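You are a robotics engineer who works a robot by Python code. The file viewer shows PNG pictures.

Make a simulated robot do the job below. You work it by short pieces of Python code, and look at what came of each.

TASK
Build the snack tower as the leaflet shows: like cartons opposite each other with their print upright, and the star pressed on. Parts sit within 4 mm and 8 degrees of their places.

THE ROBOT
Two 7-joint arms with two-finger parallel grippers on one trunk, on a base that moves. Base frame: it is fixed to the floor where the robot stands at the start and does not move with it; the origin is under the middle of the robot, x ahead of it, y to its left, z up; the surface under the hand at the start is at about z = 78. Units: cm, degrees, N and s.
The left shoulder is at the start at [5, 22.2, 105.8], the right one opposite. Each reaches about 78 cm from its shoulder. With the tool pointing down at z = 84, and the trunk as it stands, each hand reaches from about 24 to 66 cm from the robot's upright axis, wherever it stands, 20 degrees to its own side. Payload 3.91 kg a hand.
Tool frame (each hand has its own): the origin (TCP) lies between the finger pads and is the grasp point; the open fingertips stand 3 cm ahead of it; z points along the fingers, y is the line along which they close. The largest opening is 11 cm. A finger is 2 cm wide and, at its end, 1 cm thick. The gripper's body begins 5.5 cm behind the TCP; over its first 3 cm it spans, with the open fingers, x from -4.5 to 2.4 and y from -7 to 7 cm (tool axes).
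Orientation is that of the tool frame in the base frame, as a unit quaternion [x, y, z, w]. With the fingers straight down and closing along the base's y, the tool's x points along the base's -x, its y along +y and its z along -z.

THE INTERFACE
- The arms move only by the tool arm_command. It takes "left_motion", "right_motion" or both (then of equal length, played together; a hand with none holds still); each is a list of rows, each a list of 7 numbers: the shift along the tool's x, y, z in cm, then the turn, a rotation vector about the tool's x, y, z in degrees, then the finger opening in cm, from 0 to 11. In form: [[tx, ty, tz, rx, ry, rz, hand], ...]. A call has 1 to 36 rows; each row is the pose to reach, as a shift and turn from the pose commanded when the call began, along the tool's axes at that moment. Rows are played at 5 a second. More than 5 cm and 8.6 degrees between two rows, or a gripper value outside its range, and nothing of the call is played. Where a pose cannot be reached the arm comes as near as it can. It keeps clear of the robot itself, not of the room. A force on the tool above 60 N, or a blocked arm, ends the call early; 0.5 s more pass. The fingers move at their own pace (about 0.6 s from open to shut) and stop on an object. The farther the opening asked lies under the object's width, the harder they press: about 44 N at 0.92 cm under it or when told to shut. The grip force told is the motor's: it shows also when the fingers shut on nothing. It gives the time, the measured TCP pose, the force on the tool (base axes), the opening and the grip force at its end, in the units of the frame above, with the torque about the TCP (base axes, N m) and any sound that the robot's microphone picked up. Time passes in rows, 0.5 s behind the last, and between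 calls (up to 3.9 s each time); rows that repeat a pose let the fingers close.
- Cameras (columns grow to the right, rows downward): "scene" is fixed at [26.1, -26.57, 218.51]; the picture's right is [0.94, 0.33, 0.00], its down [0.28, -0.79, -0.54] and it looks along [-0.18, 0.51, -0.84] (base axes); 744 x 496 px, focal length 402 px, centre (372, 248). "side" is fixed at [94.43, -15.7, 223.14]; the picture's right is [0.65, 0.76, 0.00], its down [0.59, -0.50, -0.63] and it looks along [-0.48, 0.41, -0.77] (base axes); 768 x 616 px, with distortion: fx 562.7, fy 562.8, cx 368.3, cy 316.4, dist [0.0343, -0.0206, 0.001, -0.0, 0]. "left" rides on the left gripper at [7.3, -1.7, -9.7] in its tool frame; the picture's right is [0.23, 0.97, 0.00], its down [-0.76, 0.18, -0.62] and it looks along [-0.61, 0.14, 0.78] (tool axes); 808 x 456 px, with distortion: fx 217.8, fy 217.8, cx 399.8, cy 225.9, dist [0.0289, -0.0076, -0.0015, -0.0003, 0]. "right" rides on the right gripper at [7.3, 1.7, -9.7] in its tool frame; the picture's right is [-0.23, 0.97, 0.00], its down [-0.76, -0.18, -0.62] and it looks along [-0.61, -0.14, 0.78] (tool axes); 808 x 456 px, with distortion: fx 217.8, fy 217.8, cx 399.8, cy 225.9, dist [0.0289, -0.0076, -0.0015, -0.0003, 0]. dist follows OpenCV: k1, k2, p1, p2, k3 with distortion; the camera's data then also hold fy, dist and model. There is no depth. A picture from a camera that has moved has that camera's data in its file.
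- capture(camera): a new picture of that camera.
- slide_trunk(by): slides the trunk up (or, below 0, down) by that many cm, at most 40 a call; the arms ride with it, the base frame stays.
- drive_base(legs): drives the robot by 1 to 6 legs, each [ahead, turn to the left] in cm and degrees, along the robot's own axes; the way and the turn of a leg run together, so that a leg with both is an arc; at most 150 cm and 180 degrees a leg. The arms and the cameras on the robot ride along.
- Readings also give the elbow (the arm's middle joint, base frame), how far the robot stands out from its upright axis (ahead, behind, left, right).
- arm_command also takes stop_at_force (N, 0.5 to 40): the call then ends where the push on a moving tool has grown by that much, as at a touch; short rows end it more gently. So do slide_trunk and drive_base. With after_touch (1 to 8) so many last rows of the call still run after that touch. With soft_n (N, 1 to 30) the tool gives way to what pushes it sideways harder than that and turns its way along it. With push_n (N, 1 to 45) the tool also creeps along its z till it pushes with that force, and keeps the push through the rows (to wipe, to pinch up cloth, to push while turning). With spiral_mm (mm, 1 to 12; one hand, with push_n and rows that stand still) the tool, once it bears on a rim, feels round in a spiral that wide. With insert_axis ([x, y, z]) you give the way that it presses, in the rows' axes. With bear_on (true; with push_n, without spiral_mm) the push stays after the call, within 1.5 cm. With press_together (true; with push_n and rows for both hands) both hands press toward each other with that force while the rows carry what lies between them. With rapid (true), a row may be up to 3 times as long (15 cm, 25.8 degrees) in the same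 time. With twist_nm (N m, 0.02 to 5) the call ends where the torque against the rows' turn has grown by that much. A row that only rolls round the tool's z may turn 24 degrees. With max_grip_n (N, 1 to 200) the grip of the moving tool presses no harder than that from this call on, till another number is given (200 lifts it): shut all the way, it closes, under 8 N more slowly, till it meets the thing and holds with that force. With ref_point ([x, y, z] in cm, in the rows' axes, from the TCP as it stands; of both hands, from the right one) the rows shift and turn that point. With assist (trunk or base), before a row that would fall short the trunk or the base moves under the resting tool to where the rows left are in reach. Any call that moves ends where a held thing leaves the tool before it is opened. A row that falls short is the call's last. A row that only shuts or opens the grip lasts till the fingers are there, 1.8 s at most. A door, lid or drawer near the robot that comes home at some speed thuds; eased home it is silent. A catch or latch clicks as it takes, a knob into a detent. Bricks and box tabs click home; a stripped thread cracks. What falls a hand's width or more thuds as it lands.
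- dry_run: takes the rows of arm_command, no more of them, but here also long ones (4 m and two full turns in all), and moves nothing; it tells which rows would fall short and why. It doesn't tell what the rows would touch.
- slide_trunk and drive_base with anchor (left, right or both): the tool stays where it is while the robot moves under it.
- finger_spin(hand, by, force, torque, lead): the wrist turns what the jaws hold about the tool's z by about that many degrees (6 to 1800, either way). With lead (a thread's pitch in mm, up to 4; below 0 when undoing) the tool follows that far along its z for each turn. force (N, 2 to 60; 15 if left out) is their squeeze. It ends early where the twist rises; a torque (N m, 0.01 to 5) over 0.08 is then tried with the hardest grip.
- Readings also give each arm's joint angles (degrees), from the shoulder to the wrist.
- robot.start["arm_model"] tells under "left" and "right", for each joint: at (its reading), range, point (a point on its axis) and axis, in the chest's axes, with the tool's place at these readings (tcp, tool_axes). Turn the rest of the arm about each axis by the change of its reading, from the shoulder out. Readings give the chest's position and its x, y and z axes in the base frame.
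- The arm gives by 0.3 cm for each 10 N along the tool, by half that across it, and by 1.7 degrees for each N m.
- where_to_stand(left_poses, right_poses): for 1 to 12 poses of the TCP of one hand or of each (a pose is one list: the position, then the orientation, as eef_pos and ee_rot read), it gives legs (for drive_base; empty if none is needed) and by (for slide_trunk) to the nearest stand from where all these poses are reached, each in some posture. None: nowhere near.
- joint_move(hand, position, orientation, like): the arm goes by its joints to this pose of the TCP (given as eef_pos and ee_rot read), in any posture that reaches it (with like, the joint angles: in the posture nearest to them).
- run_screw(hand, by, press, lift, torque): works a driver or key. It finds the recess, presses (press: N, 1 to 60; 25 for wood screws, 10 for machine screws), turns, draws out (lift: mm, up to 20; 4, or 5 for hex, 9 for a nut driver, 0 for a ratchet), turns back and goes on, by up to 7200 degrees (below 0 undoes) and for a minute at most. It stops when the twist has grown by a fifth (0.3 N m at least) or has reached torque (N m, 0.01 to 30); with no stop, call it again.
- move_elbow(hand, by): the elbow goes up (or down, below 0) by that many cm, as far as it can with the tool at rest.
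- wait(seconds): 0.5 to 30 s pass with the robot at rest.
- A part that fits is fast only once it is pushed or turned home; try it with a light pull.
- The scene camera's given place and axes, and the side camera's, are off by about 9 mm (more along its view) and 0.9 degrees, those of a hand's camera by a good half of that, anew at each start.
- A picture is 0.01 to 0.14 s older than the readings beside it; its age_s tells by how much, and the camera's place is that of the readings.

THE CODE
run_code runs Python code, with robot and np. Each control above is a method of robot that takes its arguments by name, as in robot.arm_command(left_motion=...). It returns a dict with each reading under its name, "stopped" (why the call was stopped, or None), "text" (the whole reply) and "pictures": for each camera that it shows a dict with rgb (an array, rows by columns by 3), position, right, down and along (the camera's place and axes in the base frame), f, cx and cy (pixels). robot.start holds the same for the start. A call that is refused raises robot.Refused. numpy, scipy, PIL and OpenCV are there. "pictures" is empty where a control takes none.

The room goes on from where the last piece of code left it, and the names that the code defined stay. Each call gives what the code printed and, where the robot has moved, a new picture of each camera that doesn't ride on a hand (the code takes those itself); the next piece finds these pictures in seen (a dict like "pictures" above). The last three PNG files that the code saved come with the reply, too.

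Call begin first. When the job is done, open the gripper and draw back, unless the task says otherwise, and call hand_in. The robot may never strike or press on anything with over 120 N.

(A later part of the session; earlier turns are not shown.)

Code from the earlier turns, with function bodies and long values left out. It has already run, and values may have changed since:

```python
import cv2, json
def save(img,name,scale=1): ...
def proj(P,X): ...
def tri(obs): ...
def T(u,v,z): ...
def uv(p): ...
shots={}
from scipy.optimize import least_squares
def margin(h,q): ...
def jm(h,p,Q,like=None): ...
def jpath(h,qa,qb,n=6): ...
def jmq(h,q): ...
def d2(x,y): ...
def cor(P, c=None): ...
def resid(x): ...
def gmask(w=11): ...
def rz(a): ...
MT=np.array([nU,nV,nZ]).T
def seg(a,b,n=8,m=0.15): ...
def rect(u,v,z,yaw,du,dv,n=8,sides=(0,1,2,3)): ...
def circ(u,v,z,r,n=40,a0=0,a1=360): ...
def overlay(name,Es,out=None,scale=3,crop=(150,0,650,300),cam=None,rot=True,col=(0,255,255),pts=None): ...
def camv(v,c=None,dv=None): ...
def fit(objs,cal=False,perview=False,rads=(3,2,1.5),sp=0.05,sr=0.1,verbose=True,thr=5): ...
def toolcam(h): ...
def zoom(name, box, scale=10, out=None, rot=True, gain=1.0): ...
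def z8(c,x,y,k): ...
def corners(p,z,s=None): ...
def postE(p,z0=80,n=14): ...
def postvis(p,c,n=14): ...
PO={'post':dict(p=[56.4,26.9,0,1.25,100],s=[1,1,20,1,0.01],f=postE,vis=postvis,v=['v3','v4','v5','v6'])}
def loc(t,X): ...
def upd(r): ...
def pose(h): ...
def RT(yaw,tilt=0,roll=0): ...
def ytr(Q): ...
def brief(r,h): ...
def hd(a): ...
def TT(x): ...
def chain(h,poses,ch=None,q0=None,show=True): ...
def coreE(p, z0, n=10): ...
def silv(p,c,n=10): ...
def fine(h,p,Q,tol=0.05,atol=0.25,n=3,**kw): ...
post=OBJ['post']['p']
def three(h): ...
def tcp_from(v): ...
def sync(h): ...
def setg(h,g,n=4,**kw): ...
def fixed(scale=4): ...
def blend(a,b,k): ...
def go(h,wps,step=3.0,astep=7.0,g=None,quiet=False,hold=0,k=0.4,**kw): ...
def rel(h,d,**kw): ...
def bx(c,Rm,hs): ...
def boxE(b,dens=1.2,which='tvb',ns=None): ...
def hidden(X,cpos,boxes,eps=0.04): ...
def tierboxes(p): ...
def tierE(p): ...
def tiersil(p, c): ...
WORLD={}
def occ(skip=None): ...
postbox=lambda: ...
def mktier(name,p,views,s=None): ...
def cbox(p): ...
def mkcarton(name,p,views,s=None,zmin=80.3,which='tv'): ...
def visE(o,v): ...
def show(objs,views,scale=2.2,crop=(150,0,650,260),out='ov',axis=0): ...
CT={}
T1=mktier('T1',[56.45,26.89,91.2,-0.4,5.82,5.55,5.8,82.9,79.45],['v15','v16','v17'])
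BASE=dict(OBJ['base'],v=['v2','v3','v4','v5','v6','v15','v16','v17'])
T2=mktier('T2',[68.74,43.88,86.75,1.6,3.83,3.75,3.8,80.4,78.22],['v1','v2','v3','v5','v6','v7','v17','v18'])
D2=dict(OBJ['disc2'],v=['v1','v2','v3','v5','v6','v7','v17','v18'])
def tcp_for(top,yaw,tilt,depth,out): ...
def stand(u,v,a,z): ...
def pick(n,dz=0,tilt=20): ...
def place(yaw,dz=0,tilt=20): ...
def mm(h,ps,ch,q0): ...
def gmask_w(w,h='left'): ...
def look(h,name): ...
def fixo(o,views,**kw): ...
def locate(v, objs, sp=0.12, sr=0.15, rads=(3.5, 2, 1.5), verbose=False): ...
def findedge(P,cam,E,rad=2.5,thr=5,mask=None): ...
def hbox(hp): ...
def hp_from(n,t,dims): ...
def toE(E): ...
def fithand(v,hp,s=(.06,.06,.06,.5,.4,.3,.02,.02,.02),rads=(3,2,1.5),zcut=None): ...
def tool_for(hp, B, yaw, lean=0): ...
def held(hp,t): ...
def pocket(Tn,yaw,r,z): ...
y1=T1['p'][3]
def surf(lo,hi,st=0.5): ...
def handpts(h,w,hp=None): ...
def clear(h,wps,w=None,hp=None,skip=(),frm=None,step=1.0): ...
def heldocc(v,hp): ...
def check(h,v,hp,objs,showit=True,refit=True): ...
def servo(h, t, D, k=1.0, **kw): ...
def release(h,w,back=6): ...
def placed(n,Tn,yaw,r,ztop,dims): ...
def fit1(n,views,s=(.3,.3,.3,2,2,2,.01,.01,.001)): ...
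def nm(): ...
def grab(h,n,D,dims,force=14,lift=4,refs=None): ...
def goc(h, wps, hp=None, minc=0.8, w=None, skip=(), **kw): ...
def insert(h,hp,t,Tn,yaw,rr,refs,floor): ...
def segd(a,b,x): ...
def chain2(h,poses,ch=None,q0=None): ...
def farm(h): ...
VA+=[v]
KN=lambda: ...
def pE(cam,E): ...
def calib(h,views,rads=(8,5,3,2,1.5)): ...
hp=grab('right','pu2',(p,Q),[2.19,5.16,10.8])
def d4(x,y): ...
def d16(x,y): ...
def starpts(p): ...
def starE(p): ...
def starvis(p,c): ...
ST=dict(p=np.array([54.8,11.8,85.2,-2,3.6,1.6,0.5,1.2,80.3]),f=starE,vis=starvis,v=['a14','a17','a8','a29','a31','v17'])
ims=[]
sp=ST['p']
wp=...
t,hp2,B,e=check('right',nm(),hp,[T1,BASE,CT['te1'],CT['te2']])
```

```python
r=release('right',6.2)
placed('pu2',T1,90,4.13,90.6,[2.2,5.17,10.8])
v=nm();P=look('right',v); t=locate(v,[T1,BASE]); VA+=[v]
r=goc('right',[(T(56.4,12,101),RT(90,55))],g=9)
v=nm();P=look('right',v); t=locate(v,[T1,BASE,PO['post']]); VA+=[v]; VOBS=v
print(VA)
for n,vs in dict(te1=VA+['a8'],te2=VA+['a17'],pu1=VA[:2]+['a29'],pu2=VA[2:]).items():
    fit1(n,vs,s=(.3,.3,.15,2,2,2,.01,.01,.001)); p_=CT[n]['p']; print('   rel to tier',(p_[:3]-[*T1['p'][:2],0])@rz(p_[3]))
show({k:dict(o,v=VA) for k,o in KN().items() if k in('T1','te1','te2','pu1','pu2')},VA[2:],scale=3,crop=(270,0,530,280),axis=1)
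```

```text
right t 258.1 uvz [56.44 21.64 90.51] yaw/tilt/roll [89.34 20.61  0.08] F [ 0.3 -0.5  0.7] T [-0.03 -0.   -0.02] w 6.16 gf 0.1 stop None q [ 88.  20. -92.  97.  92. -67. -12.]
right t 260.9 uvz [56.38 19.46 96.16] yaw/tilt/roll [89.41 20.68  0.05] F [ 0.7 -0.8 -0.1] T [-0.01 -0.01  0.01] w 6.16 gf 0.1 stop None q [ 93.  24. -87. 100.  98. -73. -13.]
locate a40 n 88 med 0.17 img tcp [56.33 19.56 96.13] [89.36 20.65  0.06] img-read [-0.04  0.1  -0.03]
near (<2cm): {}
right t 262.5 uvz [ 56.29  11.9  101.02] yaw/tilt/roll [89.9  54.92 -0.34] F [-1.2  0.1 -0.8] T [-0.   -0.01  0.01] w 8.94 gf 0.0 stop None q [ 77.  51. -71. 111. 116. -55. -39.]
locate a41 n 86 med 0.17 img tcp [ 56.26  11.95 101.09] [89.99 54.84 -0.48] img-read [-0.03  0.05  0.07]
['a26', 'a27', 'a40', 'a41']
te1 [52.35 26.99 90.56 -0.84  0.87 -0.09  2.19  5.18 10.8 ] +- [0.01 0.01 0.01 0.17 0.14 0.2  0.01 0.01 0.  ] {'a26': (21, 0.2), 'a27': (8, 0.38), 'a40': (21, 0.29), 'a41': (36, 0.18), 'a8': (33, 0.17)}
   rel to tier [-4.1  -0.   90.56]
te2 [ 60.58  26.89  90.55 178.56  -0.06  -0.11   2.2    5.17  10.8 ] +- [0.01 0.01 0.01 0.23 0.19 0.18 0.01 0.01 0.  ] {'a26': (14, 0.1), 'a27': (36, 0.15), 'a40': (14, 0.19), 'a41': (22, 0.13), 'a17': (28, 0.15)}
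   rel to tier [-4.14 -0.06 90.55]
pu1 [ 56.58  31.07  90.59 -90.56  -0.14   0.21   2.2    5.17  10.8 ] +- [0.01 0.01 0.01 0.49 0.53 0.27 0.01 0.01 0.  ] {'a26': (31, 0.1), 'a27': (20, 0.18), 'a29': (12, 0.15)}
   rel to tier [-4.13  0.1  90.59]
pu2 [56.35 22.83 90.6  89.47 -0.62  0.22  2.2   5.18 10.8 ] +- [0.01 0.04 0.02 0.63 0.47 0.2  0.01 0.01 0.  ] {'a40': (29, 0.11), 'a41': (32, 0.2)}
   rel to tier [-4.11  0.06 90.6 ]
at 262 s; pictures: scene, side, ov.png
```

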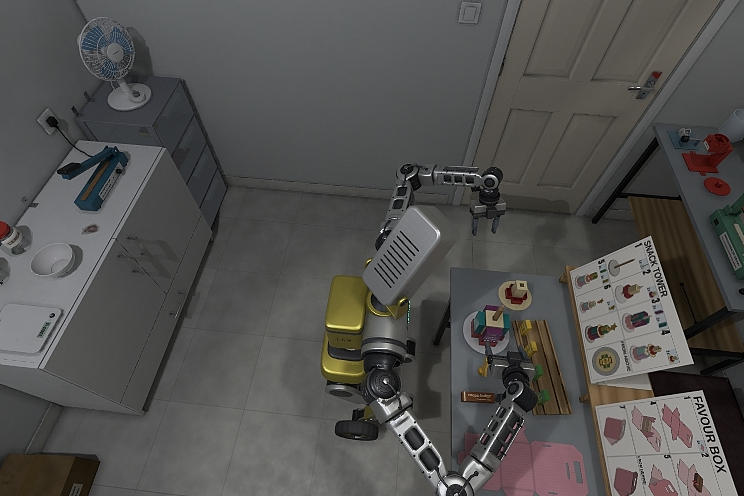

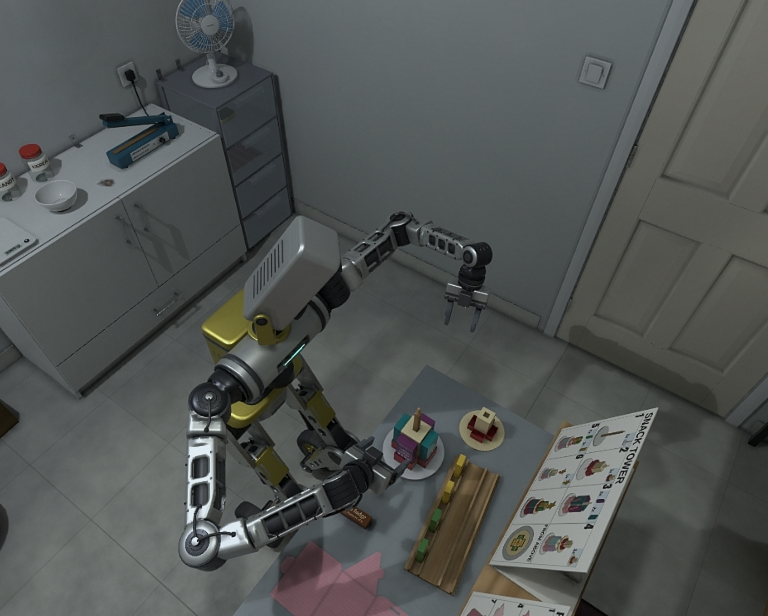

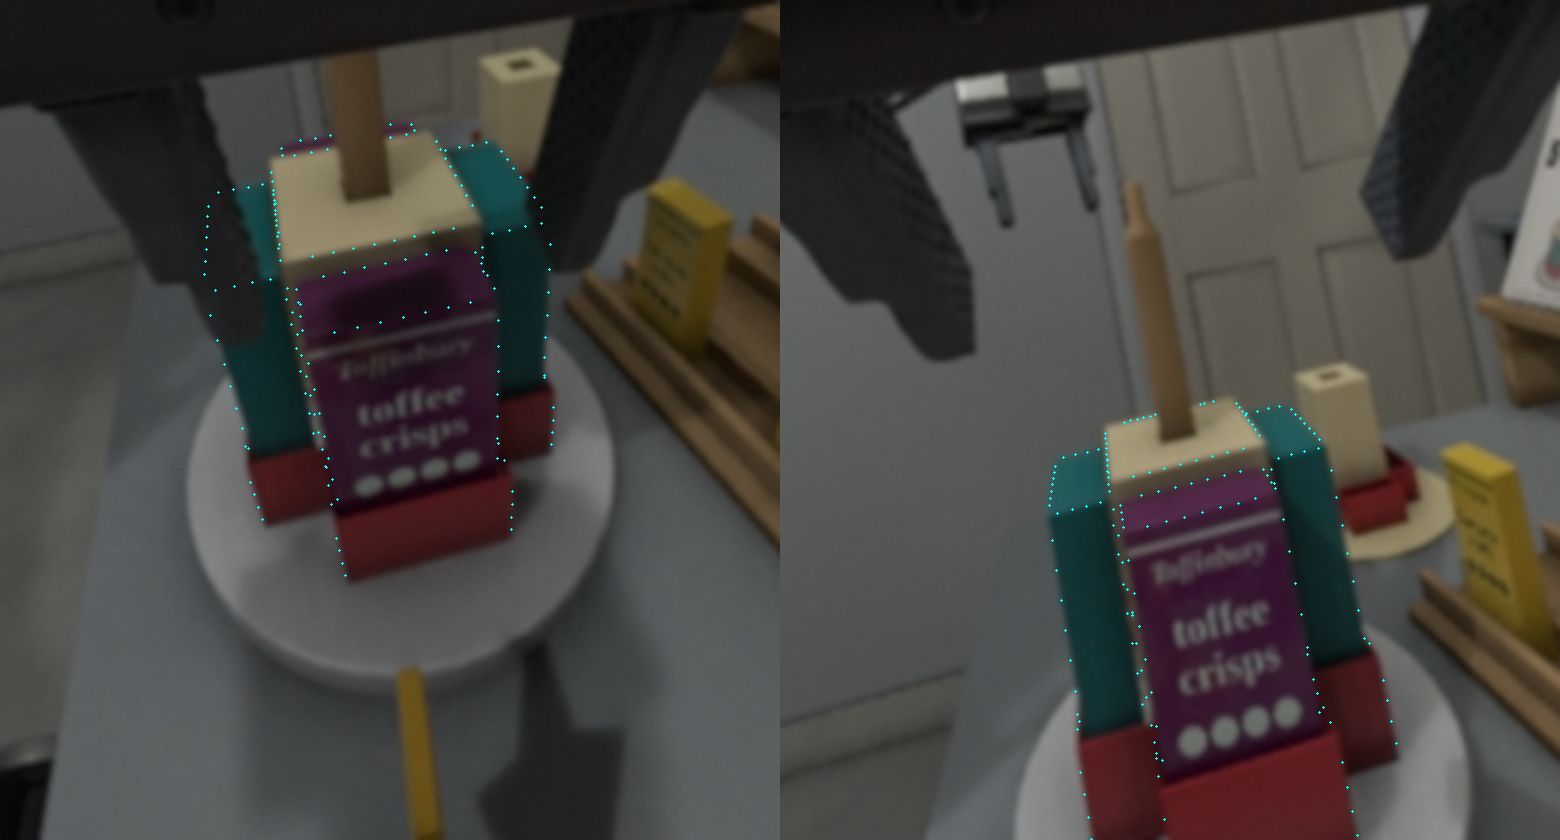

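```python
t2=T2['p']; ya=t2[3]-90
p,Q=tcp_for(t2[:3],ya,20,4.0,-0.7)
r=goc('left',[(T(66,47,99),RT(ya,20)),(p+[0,0,5.5],Q)],g=6,w=6)
v=nm();look('left',v); t=locate(v,[T2,D2,CT['y1'],BASE]); print('aim',uv(t[0]-p))
assert np.linalg.norm((t[0]-p)[:2])<0.4
r=servo('left',t,(p,Q),step=0.6,stop_at_force=4,hold=2); assert not r['stopped']
va=nm();look('left',va); t=locate(va,[T2,D2,CT['y1'],BASE]); print('at grasp',uv(t[0]-p))
x=t[1].inv().apply(TT(t2[:3])-t[0]); hp=np.array([x[0],0,x[2],ytr(t[1])[1],0,0,3.83,3.83,t2[2]-77.97]); print(x,hp)
r=setg('left',4.6,1)
r=setg('left',0,6,max_grip_n=16)
r=rel('left',[0,0,3],step=0.7,hold=2,stop_at_force=5)
vb=nm();look('left',vb)
def tierhandE(hp):
    b=hbox(hp); pl=np.array(t2); pl[:2]=0; pl[3]=0; E=tierE(pl); D_=circ(0,0,78.21,6.4,48)
    cam=(toolcam('left')['position']-b[0])@b[1]+[0,0,t2[2]-hp[8]/2]
    ok=np.r_[~hidden(E[:,:3],cam,tierboxes(pl))&tiersil(pl,cam),~hidden(D_[:,:3],cam,tierboxes(pl))]
    E=np.vstack([E,D_]); return np.hstack([(E[:,:3]-[0,0,t2[2]-hp[8]/2])@b[1].T+b[0],E[:,3:]@b[1].T]),ok
def fitgen(v,hp,fE,s,rads=(2.5,1.5)):
    P=shots[v]; tc=toolcam(P['h']); x=np.array(hp[:6],float); x0=x.copy(); s=np.array(s)
    for rad in rads:
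        E,vis=fE(np.r_[x,hp[6:]]); q,nn,ok=findedge(P,tc,toE(E),rad,thr=3,mask=P['mask']); ok&=vis
        def f(x):
            o=((pE(tc,toE(fE(np.r_[x,hp[6:]])[0])[ok])-q[ok])*nn[ok]).sum(1)
            return np.r_[np.sign(o)*0.4*np.sqrt(np.log1p((o/0.4)**2)),(x-x0)/s*0.5]
        r=least_squares(f,x,max_nfev=20); x=r.x
    hp=np.r_[x,hp[6:]]; print('hand',v,hp,'n',ok.sum(),'med',np.median(np.abs(r.fun[:-6])).round(2)); P['hE']=toE(fE(hp)[0])[ok]; return hp
hp=fitgen(vb,hp,tierhandE,[.06,.06,.06,.5,.4,.3])
overlay(vb,[shots[vb]['hE']],cam=toolcam('left'),scale=4,crop=(270,40,530,280),out='ov');
```

```text
near (<2cm): {('fing', 'T2'): (1.59, '28/28')}
left t 265.8 uvz [69.06 44.21 91.04] yaw/tilt/roll [-88.65  20.24  -0.11] F [ 0.  -0.6  0.7] T [-0.01  0.    0.01] w 6.02 gf 0.1 stop None q [  96.   45. -104.   68.  117.  -75.  -71.]
locate a42 n 192 med 0.15 img tcp [68.95 44.18 90.98] [-88.66  20.3   -0.08] img-read [-0.11 -0.03 -0.06]
aim [ 0.17 -0.05  5.45]
left t 268.5 uvz [68.57 44.31 85.58] yaw/tilt/roll [-88.59  19.67  -0.15] F [ 0.4 -0.1  1. ] T [ 0.    0.   -0.01] w 6.02 gf 0.1 stop None q [  92.   45. -108.   68.  117.  -69.  -73.]
locate a43 n 143 med 0.18 img tcp [68.49 44.21 85.51] [-88.55  19.74  -0.21] img-read [-0.08 -0.1  -0.08]
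at grasp [-0.29 -0.02 -0.01]
[-0.7   0.28 -1.02] [-0.7   0.   -1.02 19.74  0.    0.    3.83  3.83  8.73]
left t 269.7 uvz [68.57 44.32 85.58] yaw/tilt/roll [-89.08  19.61   0.33] F [-0.4 -0.  -0.3] T [ 0.   -0.04  0.01] w 4.56 gf 0.0 stop None q [  92.   45. -107.   69.  116.  -68.  -73.]
left t 271.7 uvz [68.58 44.34 85.57] yaw/tilt/roll [-89.04  19.66   0.26] F [-0.2  0.5  0.4] T [-0.03  0.02  0.02] w 3.79 gf 13.3 stop None q [  92.   45. -107.   69.  116.  -68.  -73.]
left t 273.5 uvz [68.52 44.24 88.6 ] yaw/tilt/roll [-89.09  19.64   0.24] F [-0.1  0.   0.3] T [ 0.    0.01 -0.01] w 3.79 gf 13.4 stop None q [  94.   46. -106.   70.  116.  -72.  -71.]
hand a44 [-0.73  0.   -1.03 20.01 -0.15  0.1   3.83  3.83  8.73] n 102 med 0.17
at 274 s; pictures: scene, side, ov.png
```

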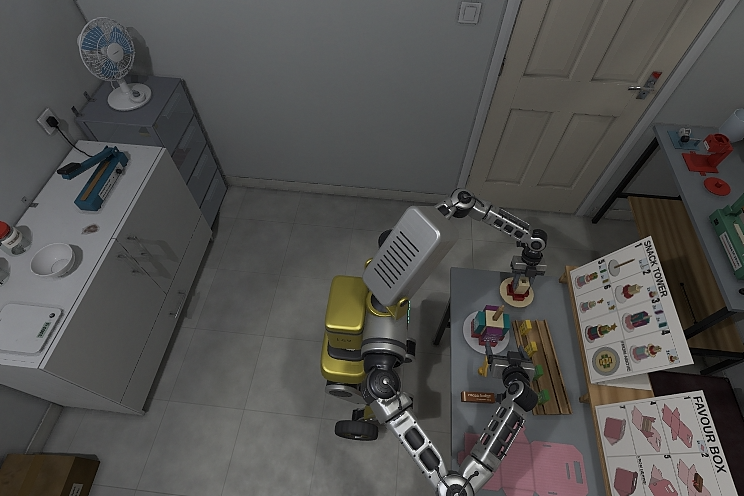

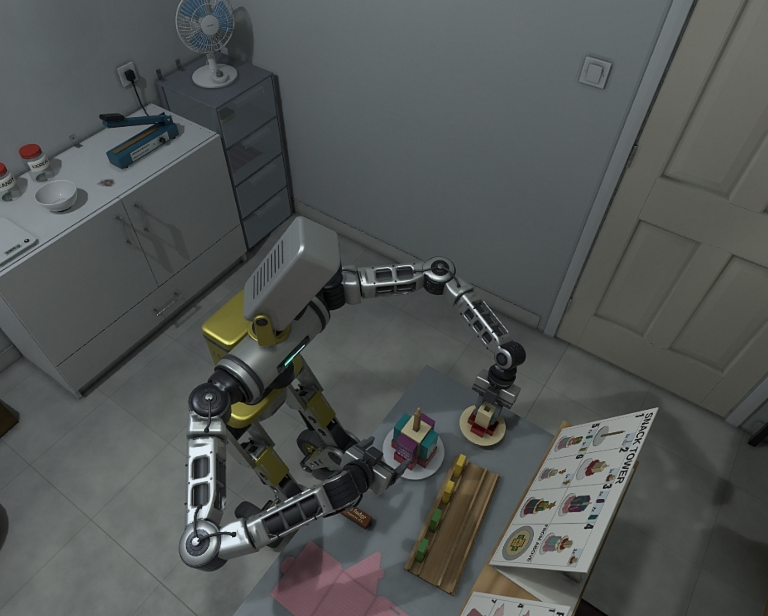

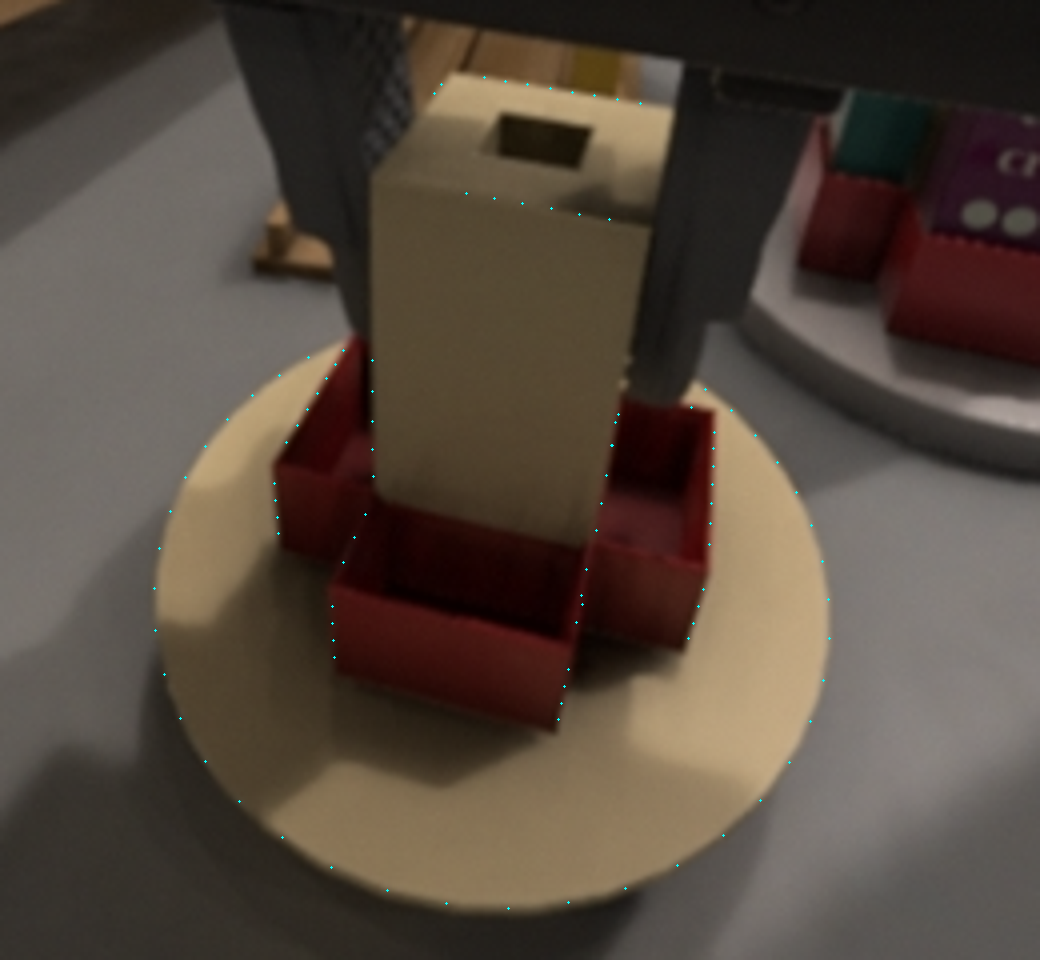

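```python
del WORLD['T2']
PC=np.array([56.46,26.91]); yq=-90.6
b=hbox(hp); heldb=[b,bx(b[0]-b[1][:,2]*(b[2][2]-0.15),b[1],[6.4,6.4,0.15])]
wp=[tool_for(hp,[68.5,43.9,104.5],-89),tool_for(hp,[*PC,104.5],yq),tool_for(hp,[*PC,103],yq)]
r=goc('left',wp,hp=heldb,step=2)
def check2(v):
    P=look('left',v); t0_=tcp_from(v); b=hbox(hp)
    # mask out the held tier
    pts=np.vstack([surf(-b[2],b[2],2)@b[1].T+b[0],(circ(0,0,-b[2][2],6.6)[:,:3])@b[1].T+b[0]])
    m=P['mask'].copy(); cv2.fillConvexPoly(m,cv2.convexHull(np.round(proj(toolcam('left'),pts)).astype(np.int32)),1); m0=P['mask']; P['mask']=m
    objs=[T1,BASE]+[CT[k] for k in('te1','te2','pu1','y1','y2','g1')]
    t=locate(v,objs); P['mask']=m0
    B,e=held(hp,t); print('  held bottom',B,e)
    a=overlay(v,[visE(o,v) for o in objs],cam=camv(v),out=False,scale=3,crop=(270,0,530,280))
    v2=v+'r'; look('right',v2); locate(v2,[T1,BASE,PO['post']]+[CT[k] for k in('te1','te2','pu2','y1')])
    E=tierhandE(hp)[0]; Ew=np.hstack([(t[1].apply(E[:,:3])+t[0])@MT,t[1].apply(E[:,3:])@MT])
    c=overlay(v2,[Ew,postE(post,92)],cam=camv(v2),out=False,scale=5,crop=(320,132,490,300))
    save(np.hstack([a,c]),'ov.png'); return t,B,e
t,B,e=check2(nm())
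```

```text
near (<2cm): {('held', 'post'): (1.0, '47/47')}
left t 279.9 uvz [ 56.51  27.26 110.51] yaw/tilt/roll [-90.82  20.23  -0.08] F [ 0.3  0.1 -0.1] T [-0.01 -0.01  0.04] w 3.79 gf 12.9 stop None q [122.  39. -99.  98. 127. -81. -33.]
locate a45 n 149 med 0.21 img tcp [ 56.48  27.18 110.5 ] [-90.66  20.3   -0.16] img-read [-0.03 -0.08 -0.  ]
  held bottom [ 56.44  26.81 102.99] [-90.62   0.29  -0.3 ]
locate a45r n 216 med 0.2 img tcp [ 56.32  11.96 101.1 ] [89.85 54.77 -0.37] img-read [-0.08  0.05  0.08]
at 280 s; pictures: scene, side, ov.png
```

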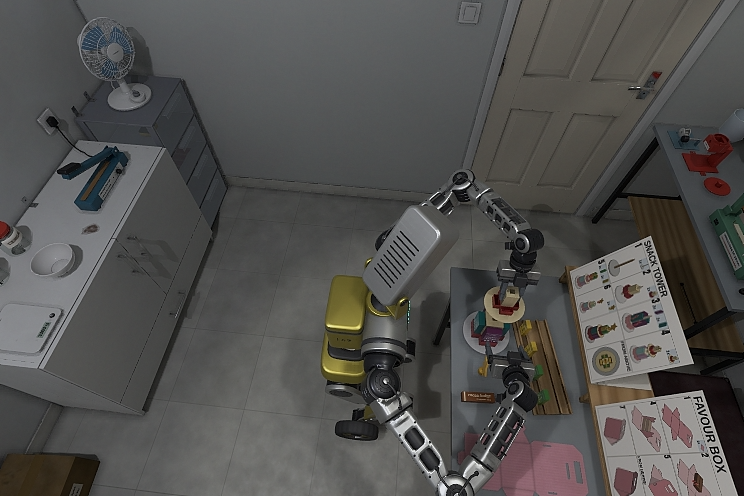

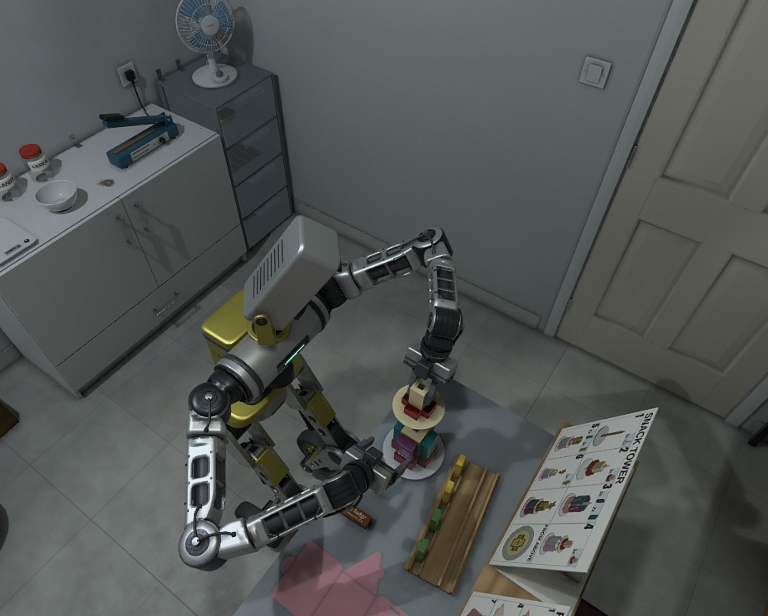

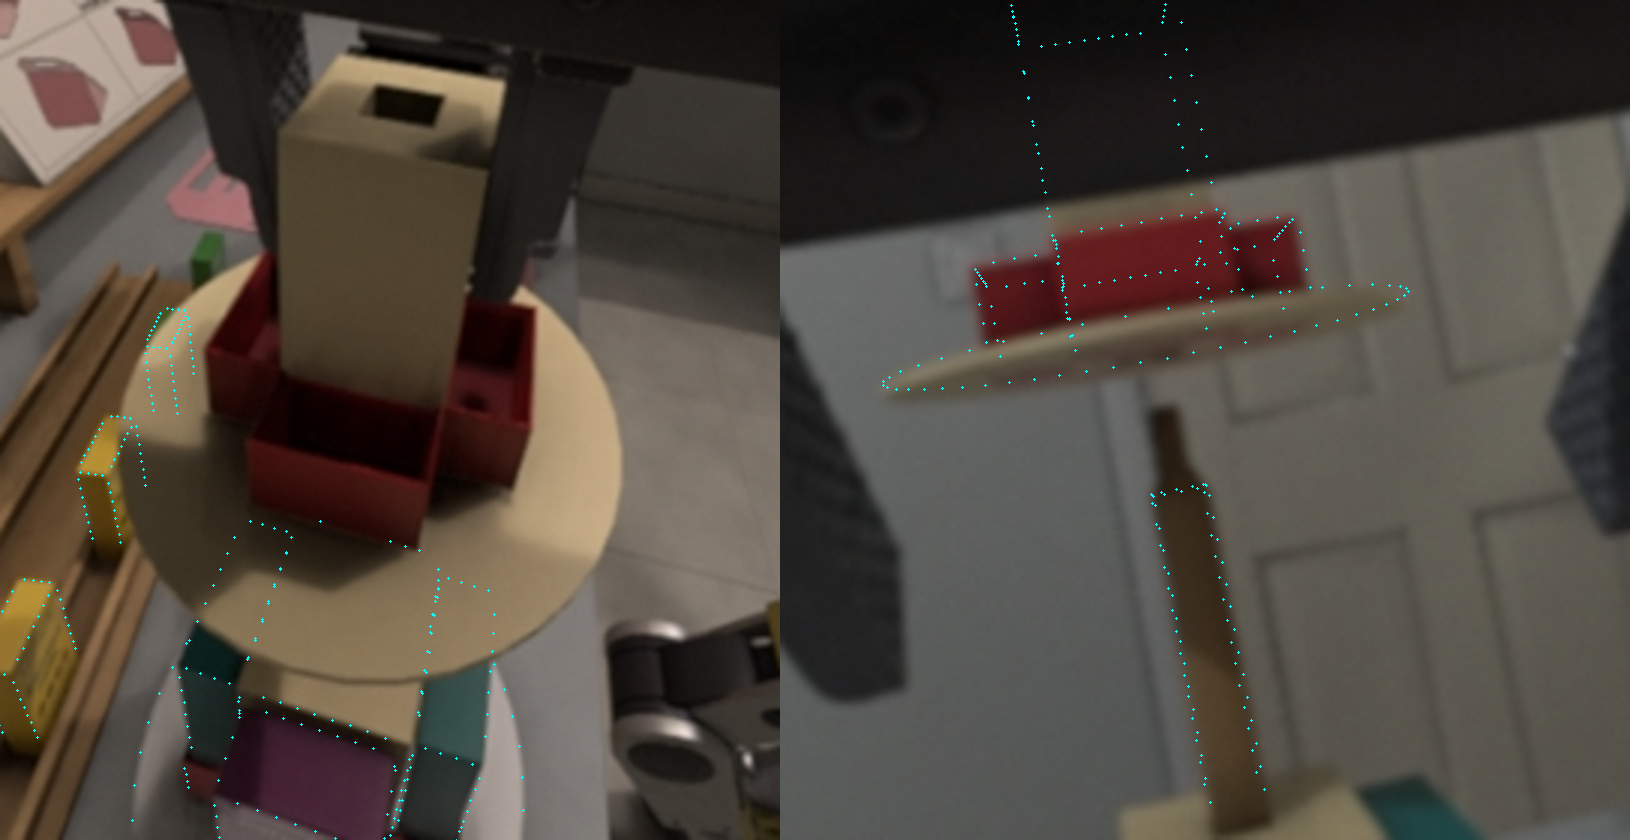

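```python
r=servo('left',t,tool_for(hp,[*PC,101.2],yq),step=0.2,hold=2,stop_at_force=3)
t,B,e=check2(nm())
if not r['stopped']:
    r=servo('left',t,tool_for(hp,[*PC,98],yq),step=0.15,hold=2,stop_at_force=4)
    t,B,e=check2(nm())
```

```text
left t 282.3 uvz [ 56.38  27.34 108.76] yaw/tilt/roll [-90.86  19.9    0.26] F [-0.7  0.5 -0.7] T [-0.   -0.01 -0.02] w 3.79 gf 13.0 stop None q [ 121.   40. -100.  100.  125.  -79.  -32.]
locate a46 n 151 med 0.21 img tcp [ 56.32  27.26 108.72] [-90.74  19.95   0.19] img-read [-0.07 -0.08 -0.04]
  held bottom [ 56.32  26.94 101.21] [-90.58  -0.06   0.03]
locate a46r n 222 med 0.18 img tcp [ 56.33  11.99 101.13] [89.84 54.69 -0.33] img-read [-0.08  0.06  0.08]
left t 287.3 uvz [ 56.54  27.28 105.6 ] yaw/tilt/roll [-90.88  19.92   0.23] F [ 0.6 -0.2 -0.6] T [ 0.01 -0.    0.02] w 3.79 gf 13.0 stop None q [ 117.   41. -101.  103.  122.  -76.  -32.]
locate a47 n 163 med 0.2 img tcp [ 56.46  27.23 105.6 ] [-90.76  19.99   0.2 ] img-read [-0.08 -0.06 -0.  ]
  held bottom [56.46 26.9  98.09] [-90.59  -0.02   0.04]
locate a47r n 209 med 0.17 img tcp [ 56.33  11.97 101.12] [89.84 54.72 -0.34] img-read [-0.09  0.05  0.07]
at 287 s; pictures: scene, side, ov.png
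```

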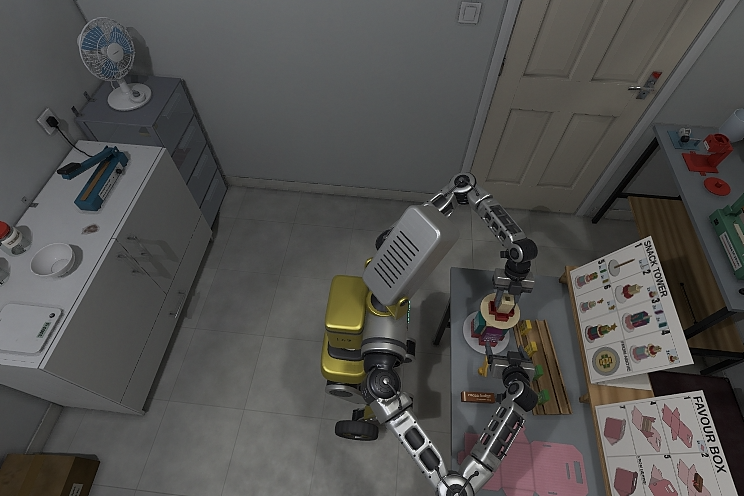

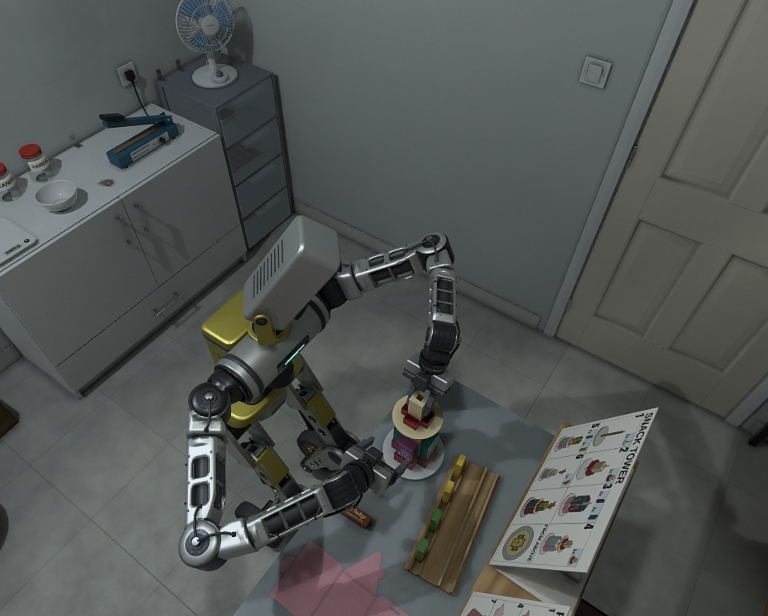

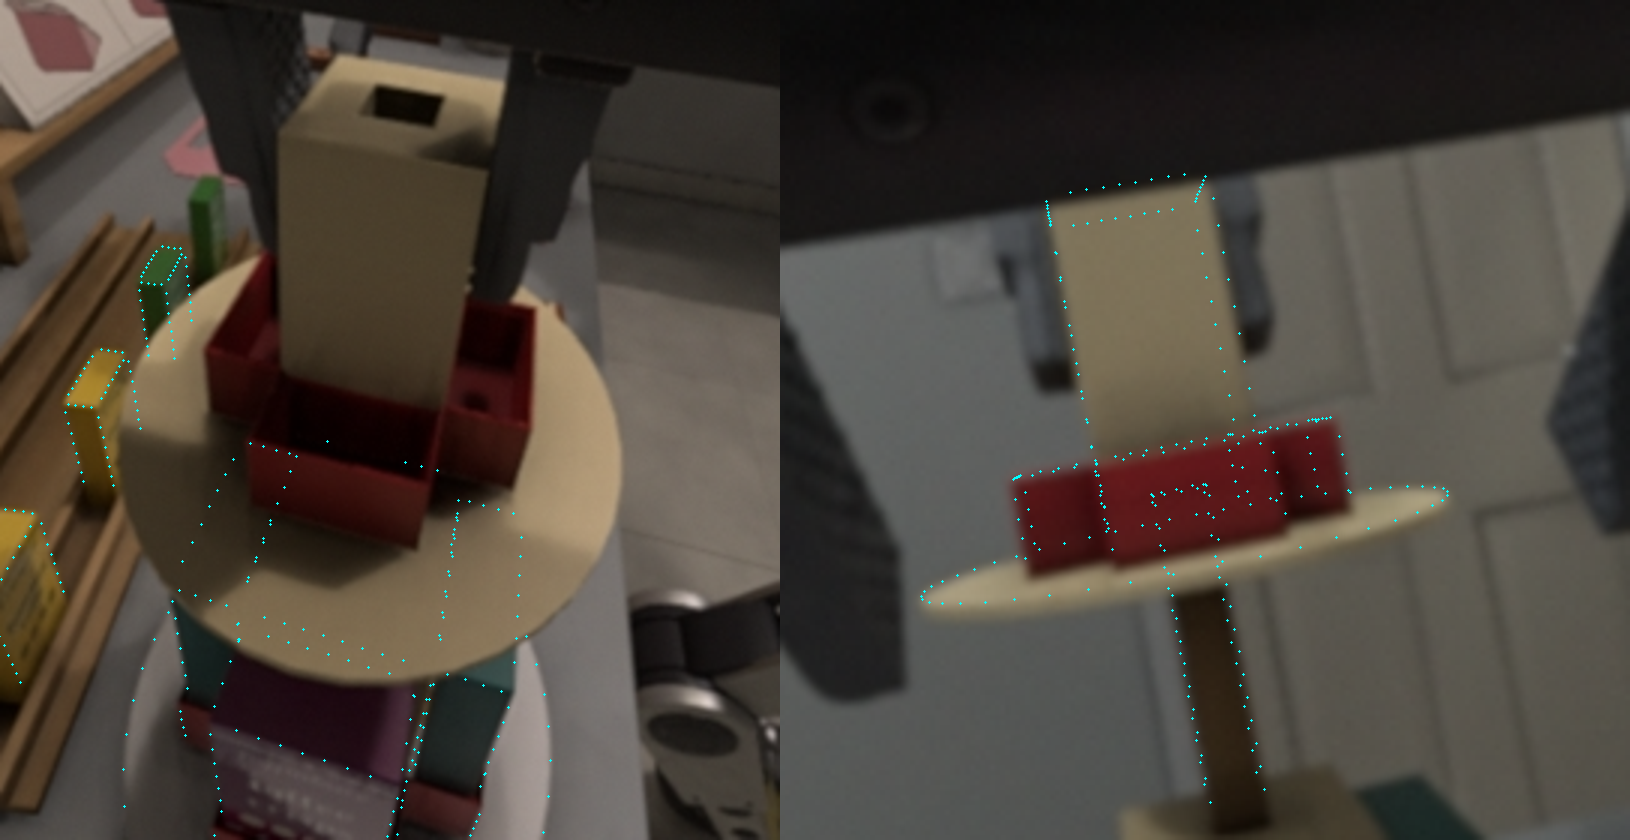

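```python
for dz in(-3,-3):
    r=rel('left',[0,0,dz],step=0.17,stop_at_force=5,k=0,hold=2)
    if r['stopped']: break
else:
    r=rel('left',[0,0,-1.3],step=0.09,stop_at_force=5,k=0,hold=2)
t,B,e=check2(nm())
```

```text
left t 291.5 uvz [ 56.62  27.38 102.61] yaw/tilt/roll [-90.9   19.82   0.62] F [-0.7 -0.6  0.1] T [ 0.03 -0.02 -0.04] w 3.79 gf 13.5 stop None q [ 115.   42. -104.  106.  118.  -71.  -31.]
left t 295.7 uvz [56.58 27.42 99.58] yaw/tilt/roll [-90.9   19.83   0.69] F [ 0.4  0.  -0.9] T [-0.03 -0.02 -0.03] w 3.79 gf 13.4 stop None q [ 112.   42. -105.  107.  115.  -68.  -31.]
left t 298.3 uvz [56.57 27.31 99.02] yaw/tilt/roll [-91.    19.76   0.65] F [-0.6  0.8  0.2] T [ 0.05  0.02 -0.02] w 3.79 gf 13.2 stop stopped in row 10 (left hand): the force on the tool changed by as much as was asked; the commanded pose now lies on the row's line, as far along as the tool got q [ 111.   42. -105.  108.  114.  -68.  -31.]
    ["stopped in row 10 (left hand): the force on the tool changed by as much as was asked; the commanded pose now lies on the row's line, as far along as the tool got"]
locate a48 n 160 med 0.24 img tcp [56.48 27.21 98.99] [-90.93  19.8    0.58] img-read [-0.09 -0.1  -0.03]
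  held bottom [56.53 26.9  91.47] [-90.64  -0.21   0.39]
locate a48r n 146 med 0.3 img tcp [ 56.33  11.97 101.14] [89.79 54.69 -0.28] img-read [-0.05 -0.03  0.07]
at 298 s; pictures: scene, side, ov.png
```

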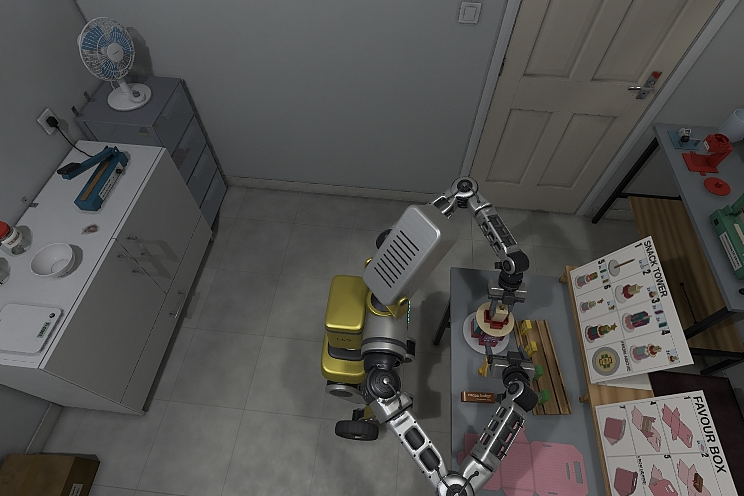

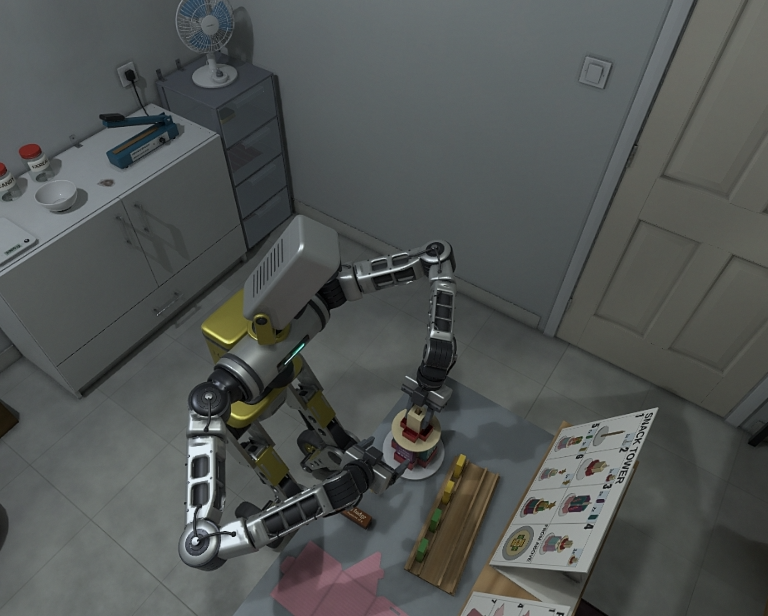

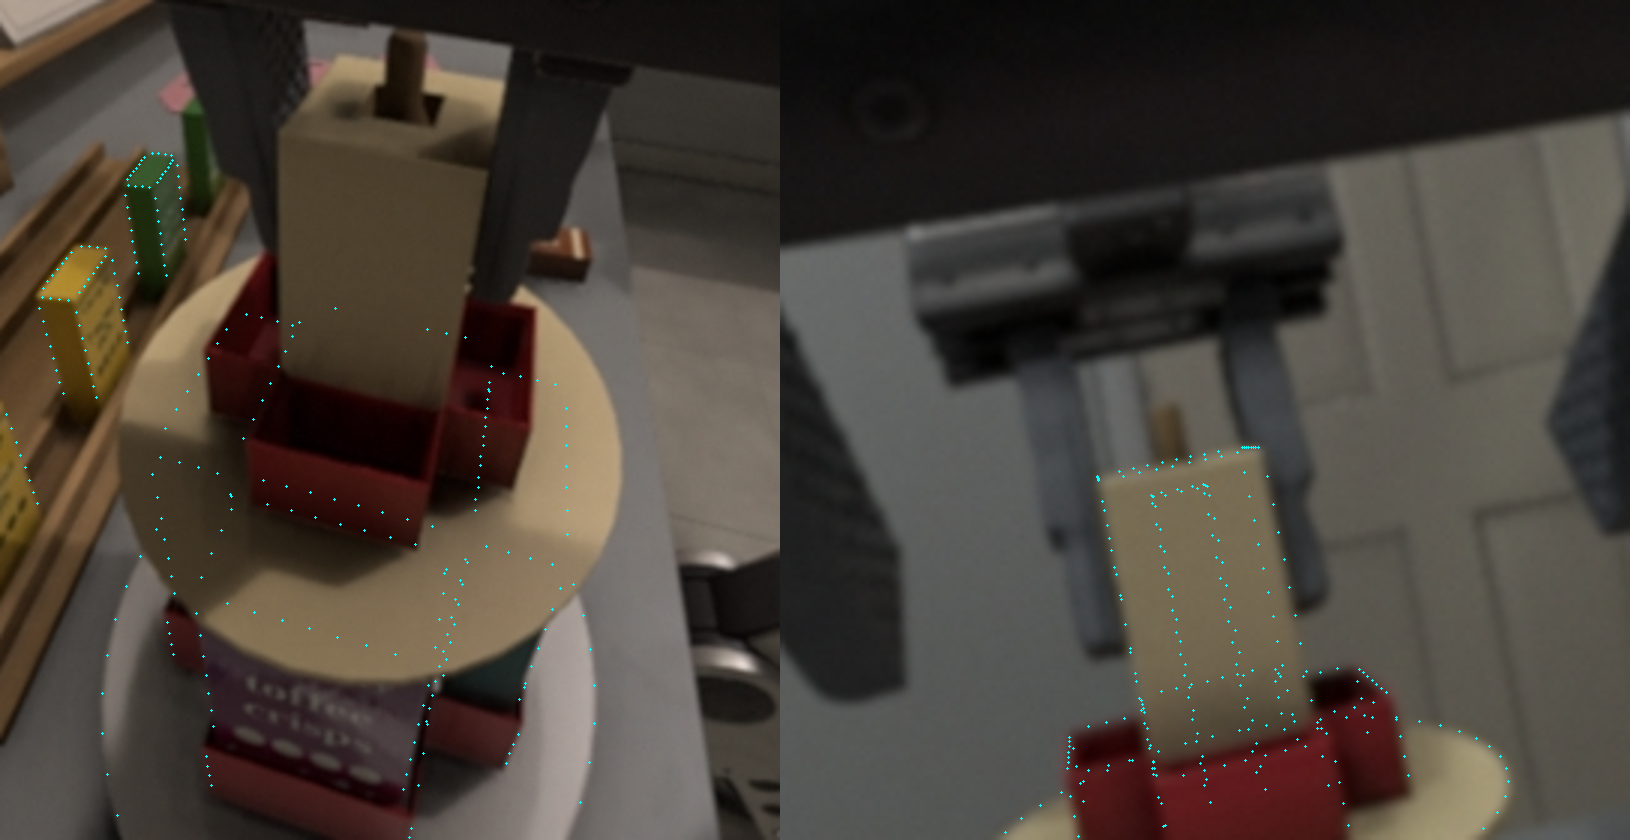

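```python
r=release('left',6,back=7)
t2old=np.array(t2)
dz=91.33-77.97
T2=mktier('T2',[56.48,26.9,86.7+dz,-0.6,3.83,3.8,3.75,80.45+dz,78.22+dz],[],s=[.3,.3,.3,3,.01,.01,.01,.2,.01])
D2=dict(p=np.array([56.48,26.9,78.21+dz,6.4]),f=lambda p:circ(*p,n=48),v=[],s=[.3,.3,.3,.01])
D2['vis']=lambda p,c:~hidden(circ(*p,n=48)[:,:3],c,occ('disc'))
WORLD['disc']=lambda:[bx([56.48,26.9,91.42],rz(a),[6.3,1.7,.12]) for a in range(0,180,30)]
VB=[]
def loc_all(v): return locate(v,[T1,BASE]+list(CT.values()))
v=nm();look('left',v);loc_all(v);VB.append(v)
v=nm();look('right',v);loc_all(v);VB.append(v)
r=goc('right',[(T(62,4,103),RT(70,35))])
v=nm();look('right',v);loc_all(v);VB.append(v)
r=goc('left',[(T(58,30,110),RT(-40,10)),(T(56,27,109),RT(0,5))],g=9)
v=nm();look('left',v);loc_all(v);VB.append(v)
T2['v']=VB;D2['v']=VB
fit(dict(T2=T2,D2=D2),rads=(2.5,1.5))
ims=[overlay(v,[visE(o,v) for o in[T2,D2,BASE]],out=False,scale=2.8,crop=(270,10,530,270),cam=camv(v)) for v in VB]
save(np.vstack([np.hstack(ims[:2]),np.hstack(ims[2:])]),'ov.png')
```

```text
left t 299.5 uvz [56.71 27.32 99.04] yaw/tilt/roll [-91.    19.81   0.67] F [ 0.3  0.  -0.6] T [-0.   -0.01  0.01] w 5.99 gf 0.1 stop None q [ 111.   42. -105.  107.  114.  -68.  -31.]
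left t 302.7 uvz [ 56.52  29.58 105.51] yaw/tilt/roll [-91.05  19.8    0.66] F [1.2 0.3 0.2] T [-0.    0.02  0.  ] w 5.99 gf 0.1 stop None q [ 116.   45. -100.  104.  120.  -78.  -33.]
locate a49 n 175 med 0.19 img tcp [ 56.42  29.51 105.51] [-90.93  19.84   0.58] img-read [-0.1  -0.06  0.  ]
locate a50 n 195 med 0.25 img tcp [ 56.31  11.93 101.11] [89.84 54.74 -0.38] img-read [-0.1  -0.06  0.03]
near (<2cm): {}
right t 304.2 uvz [ 62.08   3.91 103.19] yaw/tilt/roll [69.71 35.03  0.2 ] F [0.3 0.1 0.3] T [-0.   -0.01  0.  ] w 8.94 gf 0.0 stop None q [ 90.  52. -75. 103. 104. -71. -18.]
locate a51 n 280 med 0.28 img tcp [ 61.99   3.9  103.19] [69.73 35.06  0.11] img-read [-0.09 -0.01  0.01]
near (<2cm): {}
left t 308.1 uvz [ 55.9   27.08 109.01] yaw/tilt/roll [ 0.2   5.02 -0.01] F [ 0.2 -0.   0.8] T [-0.02 -0.    0.03] w 8.99 gf 0.1 stop None q [ 136.   27. -115.  100.  125.  -81.   62.]
locate a52 n 154 med 0.13 img tcp [ 55.97  27.02 109.  ] [0.28 4.99 0.03] img-read [ 0.07 -0.05 -0.01]
T2 [ 56.52  26.86 100.17  -0.53   3.84   3.8    3.76  93.82  91.58] +- [0.   0.01 0.01 0.11 0.01 0.01 0.01 0.02 0.01] {'a49': (96, 0.26), 'a50': (99, 0.34), 'a51': (22, 0.14), 'a52': (104, 0.17)}
D2 [56.53 26.85 91.6   6.41] +- [0.01 0.01 0.01 0.  ] {'a49': (39, 0.12), 'a50': (26, 0.21), 'a51': (23, 0.28), 'a52': (41, 0.18)}
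at 308 s; pictures: scene, side, ov.png
```

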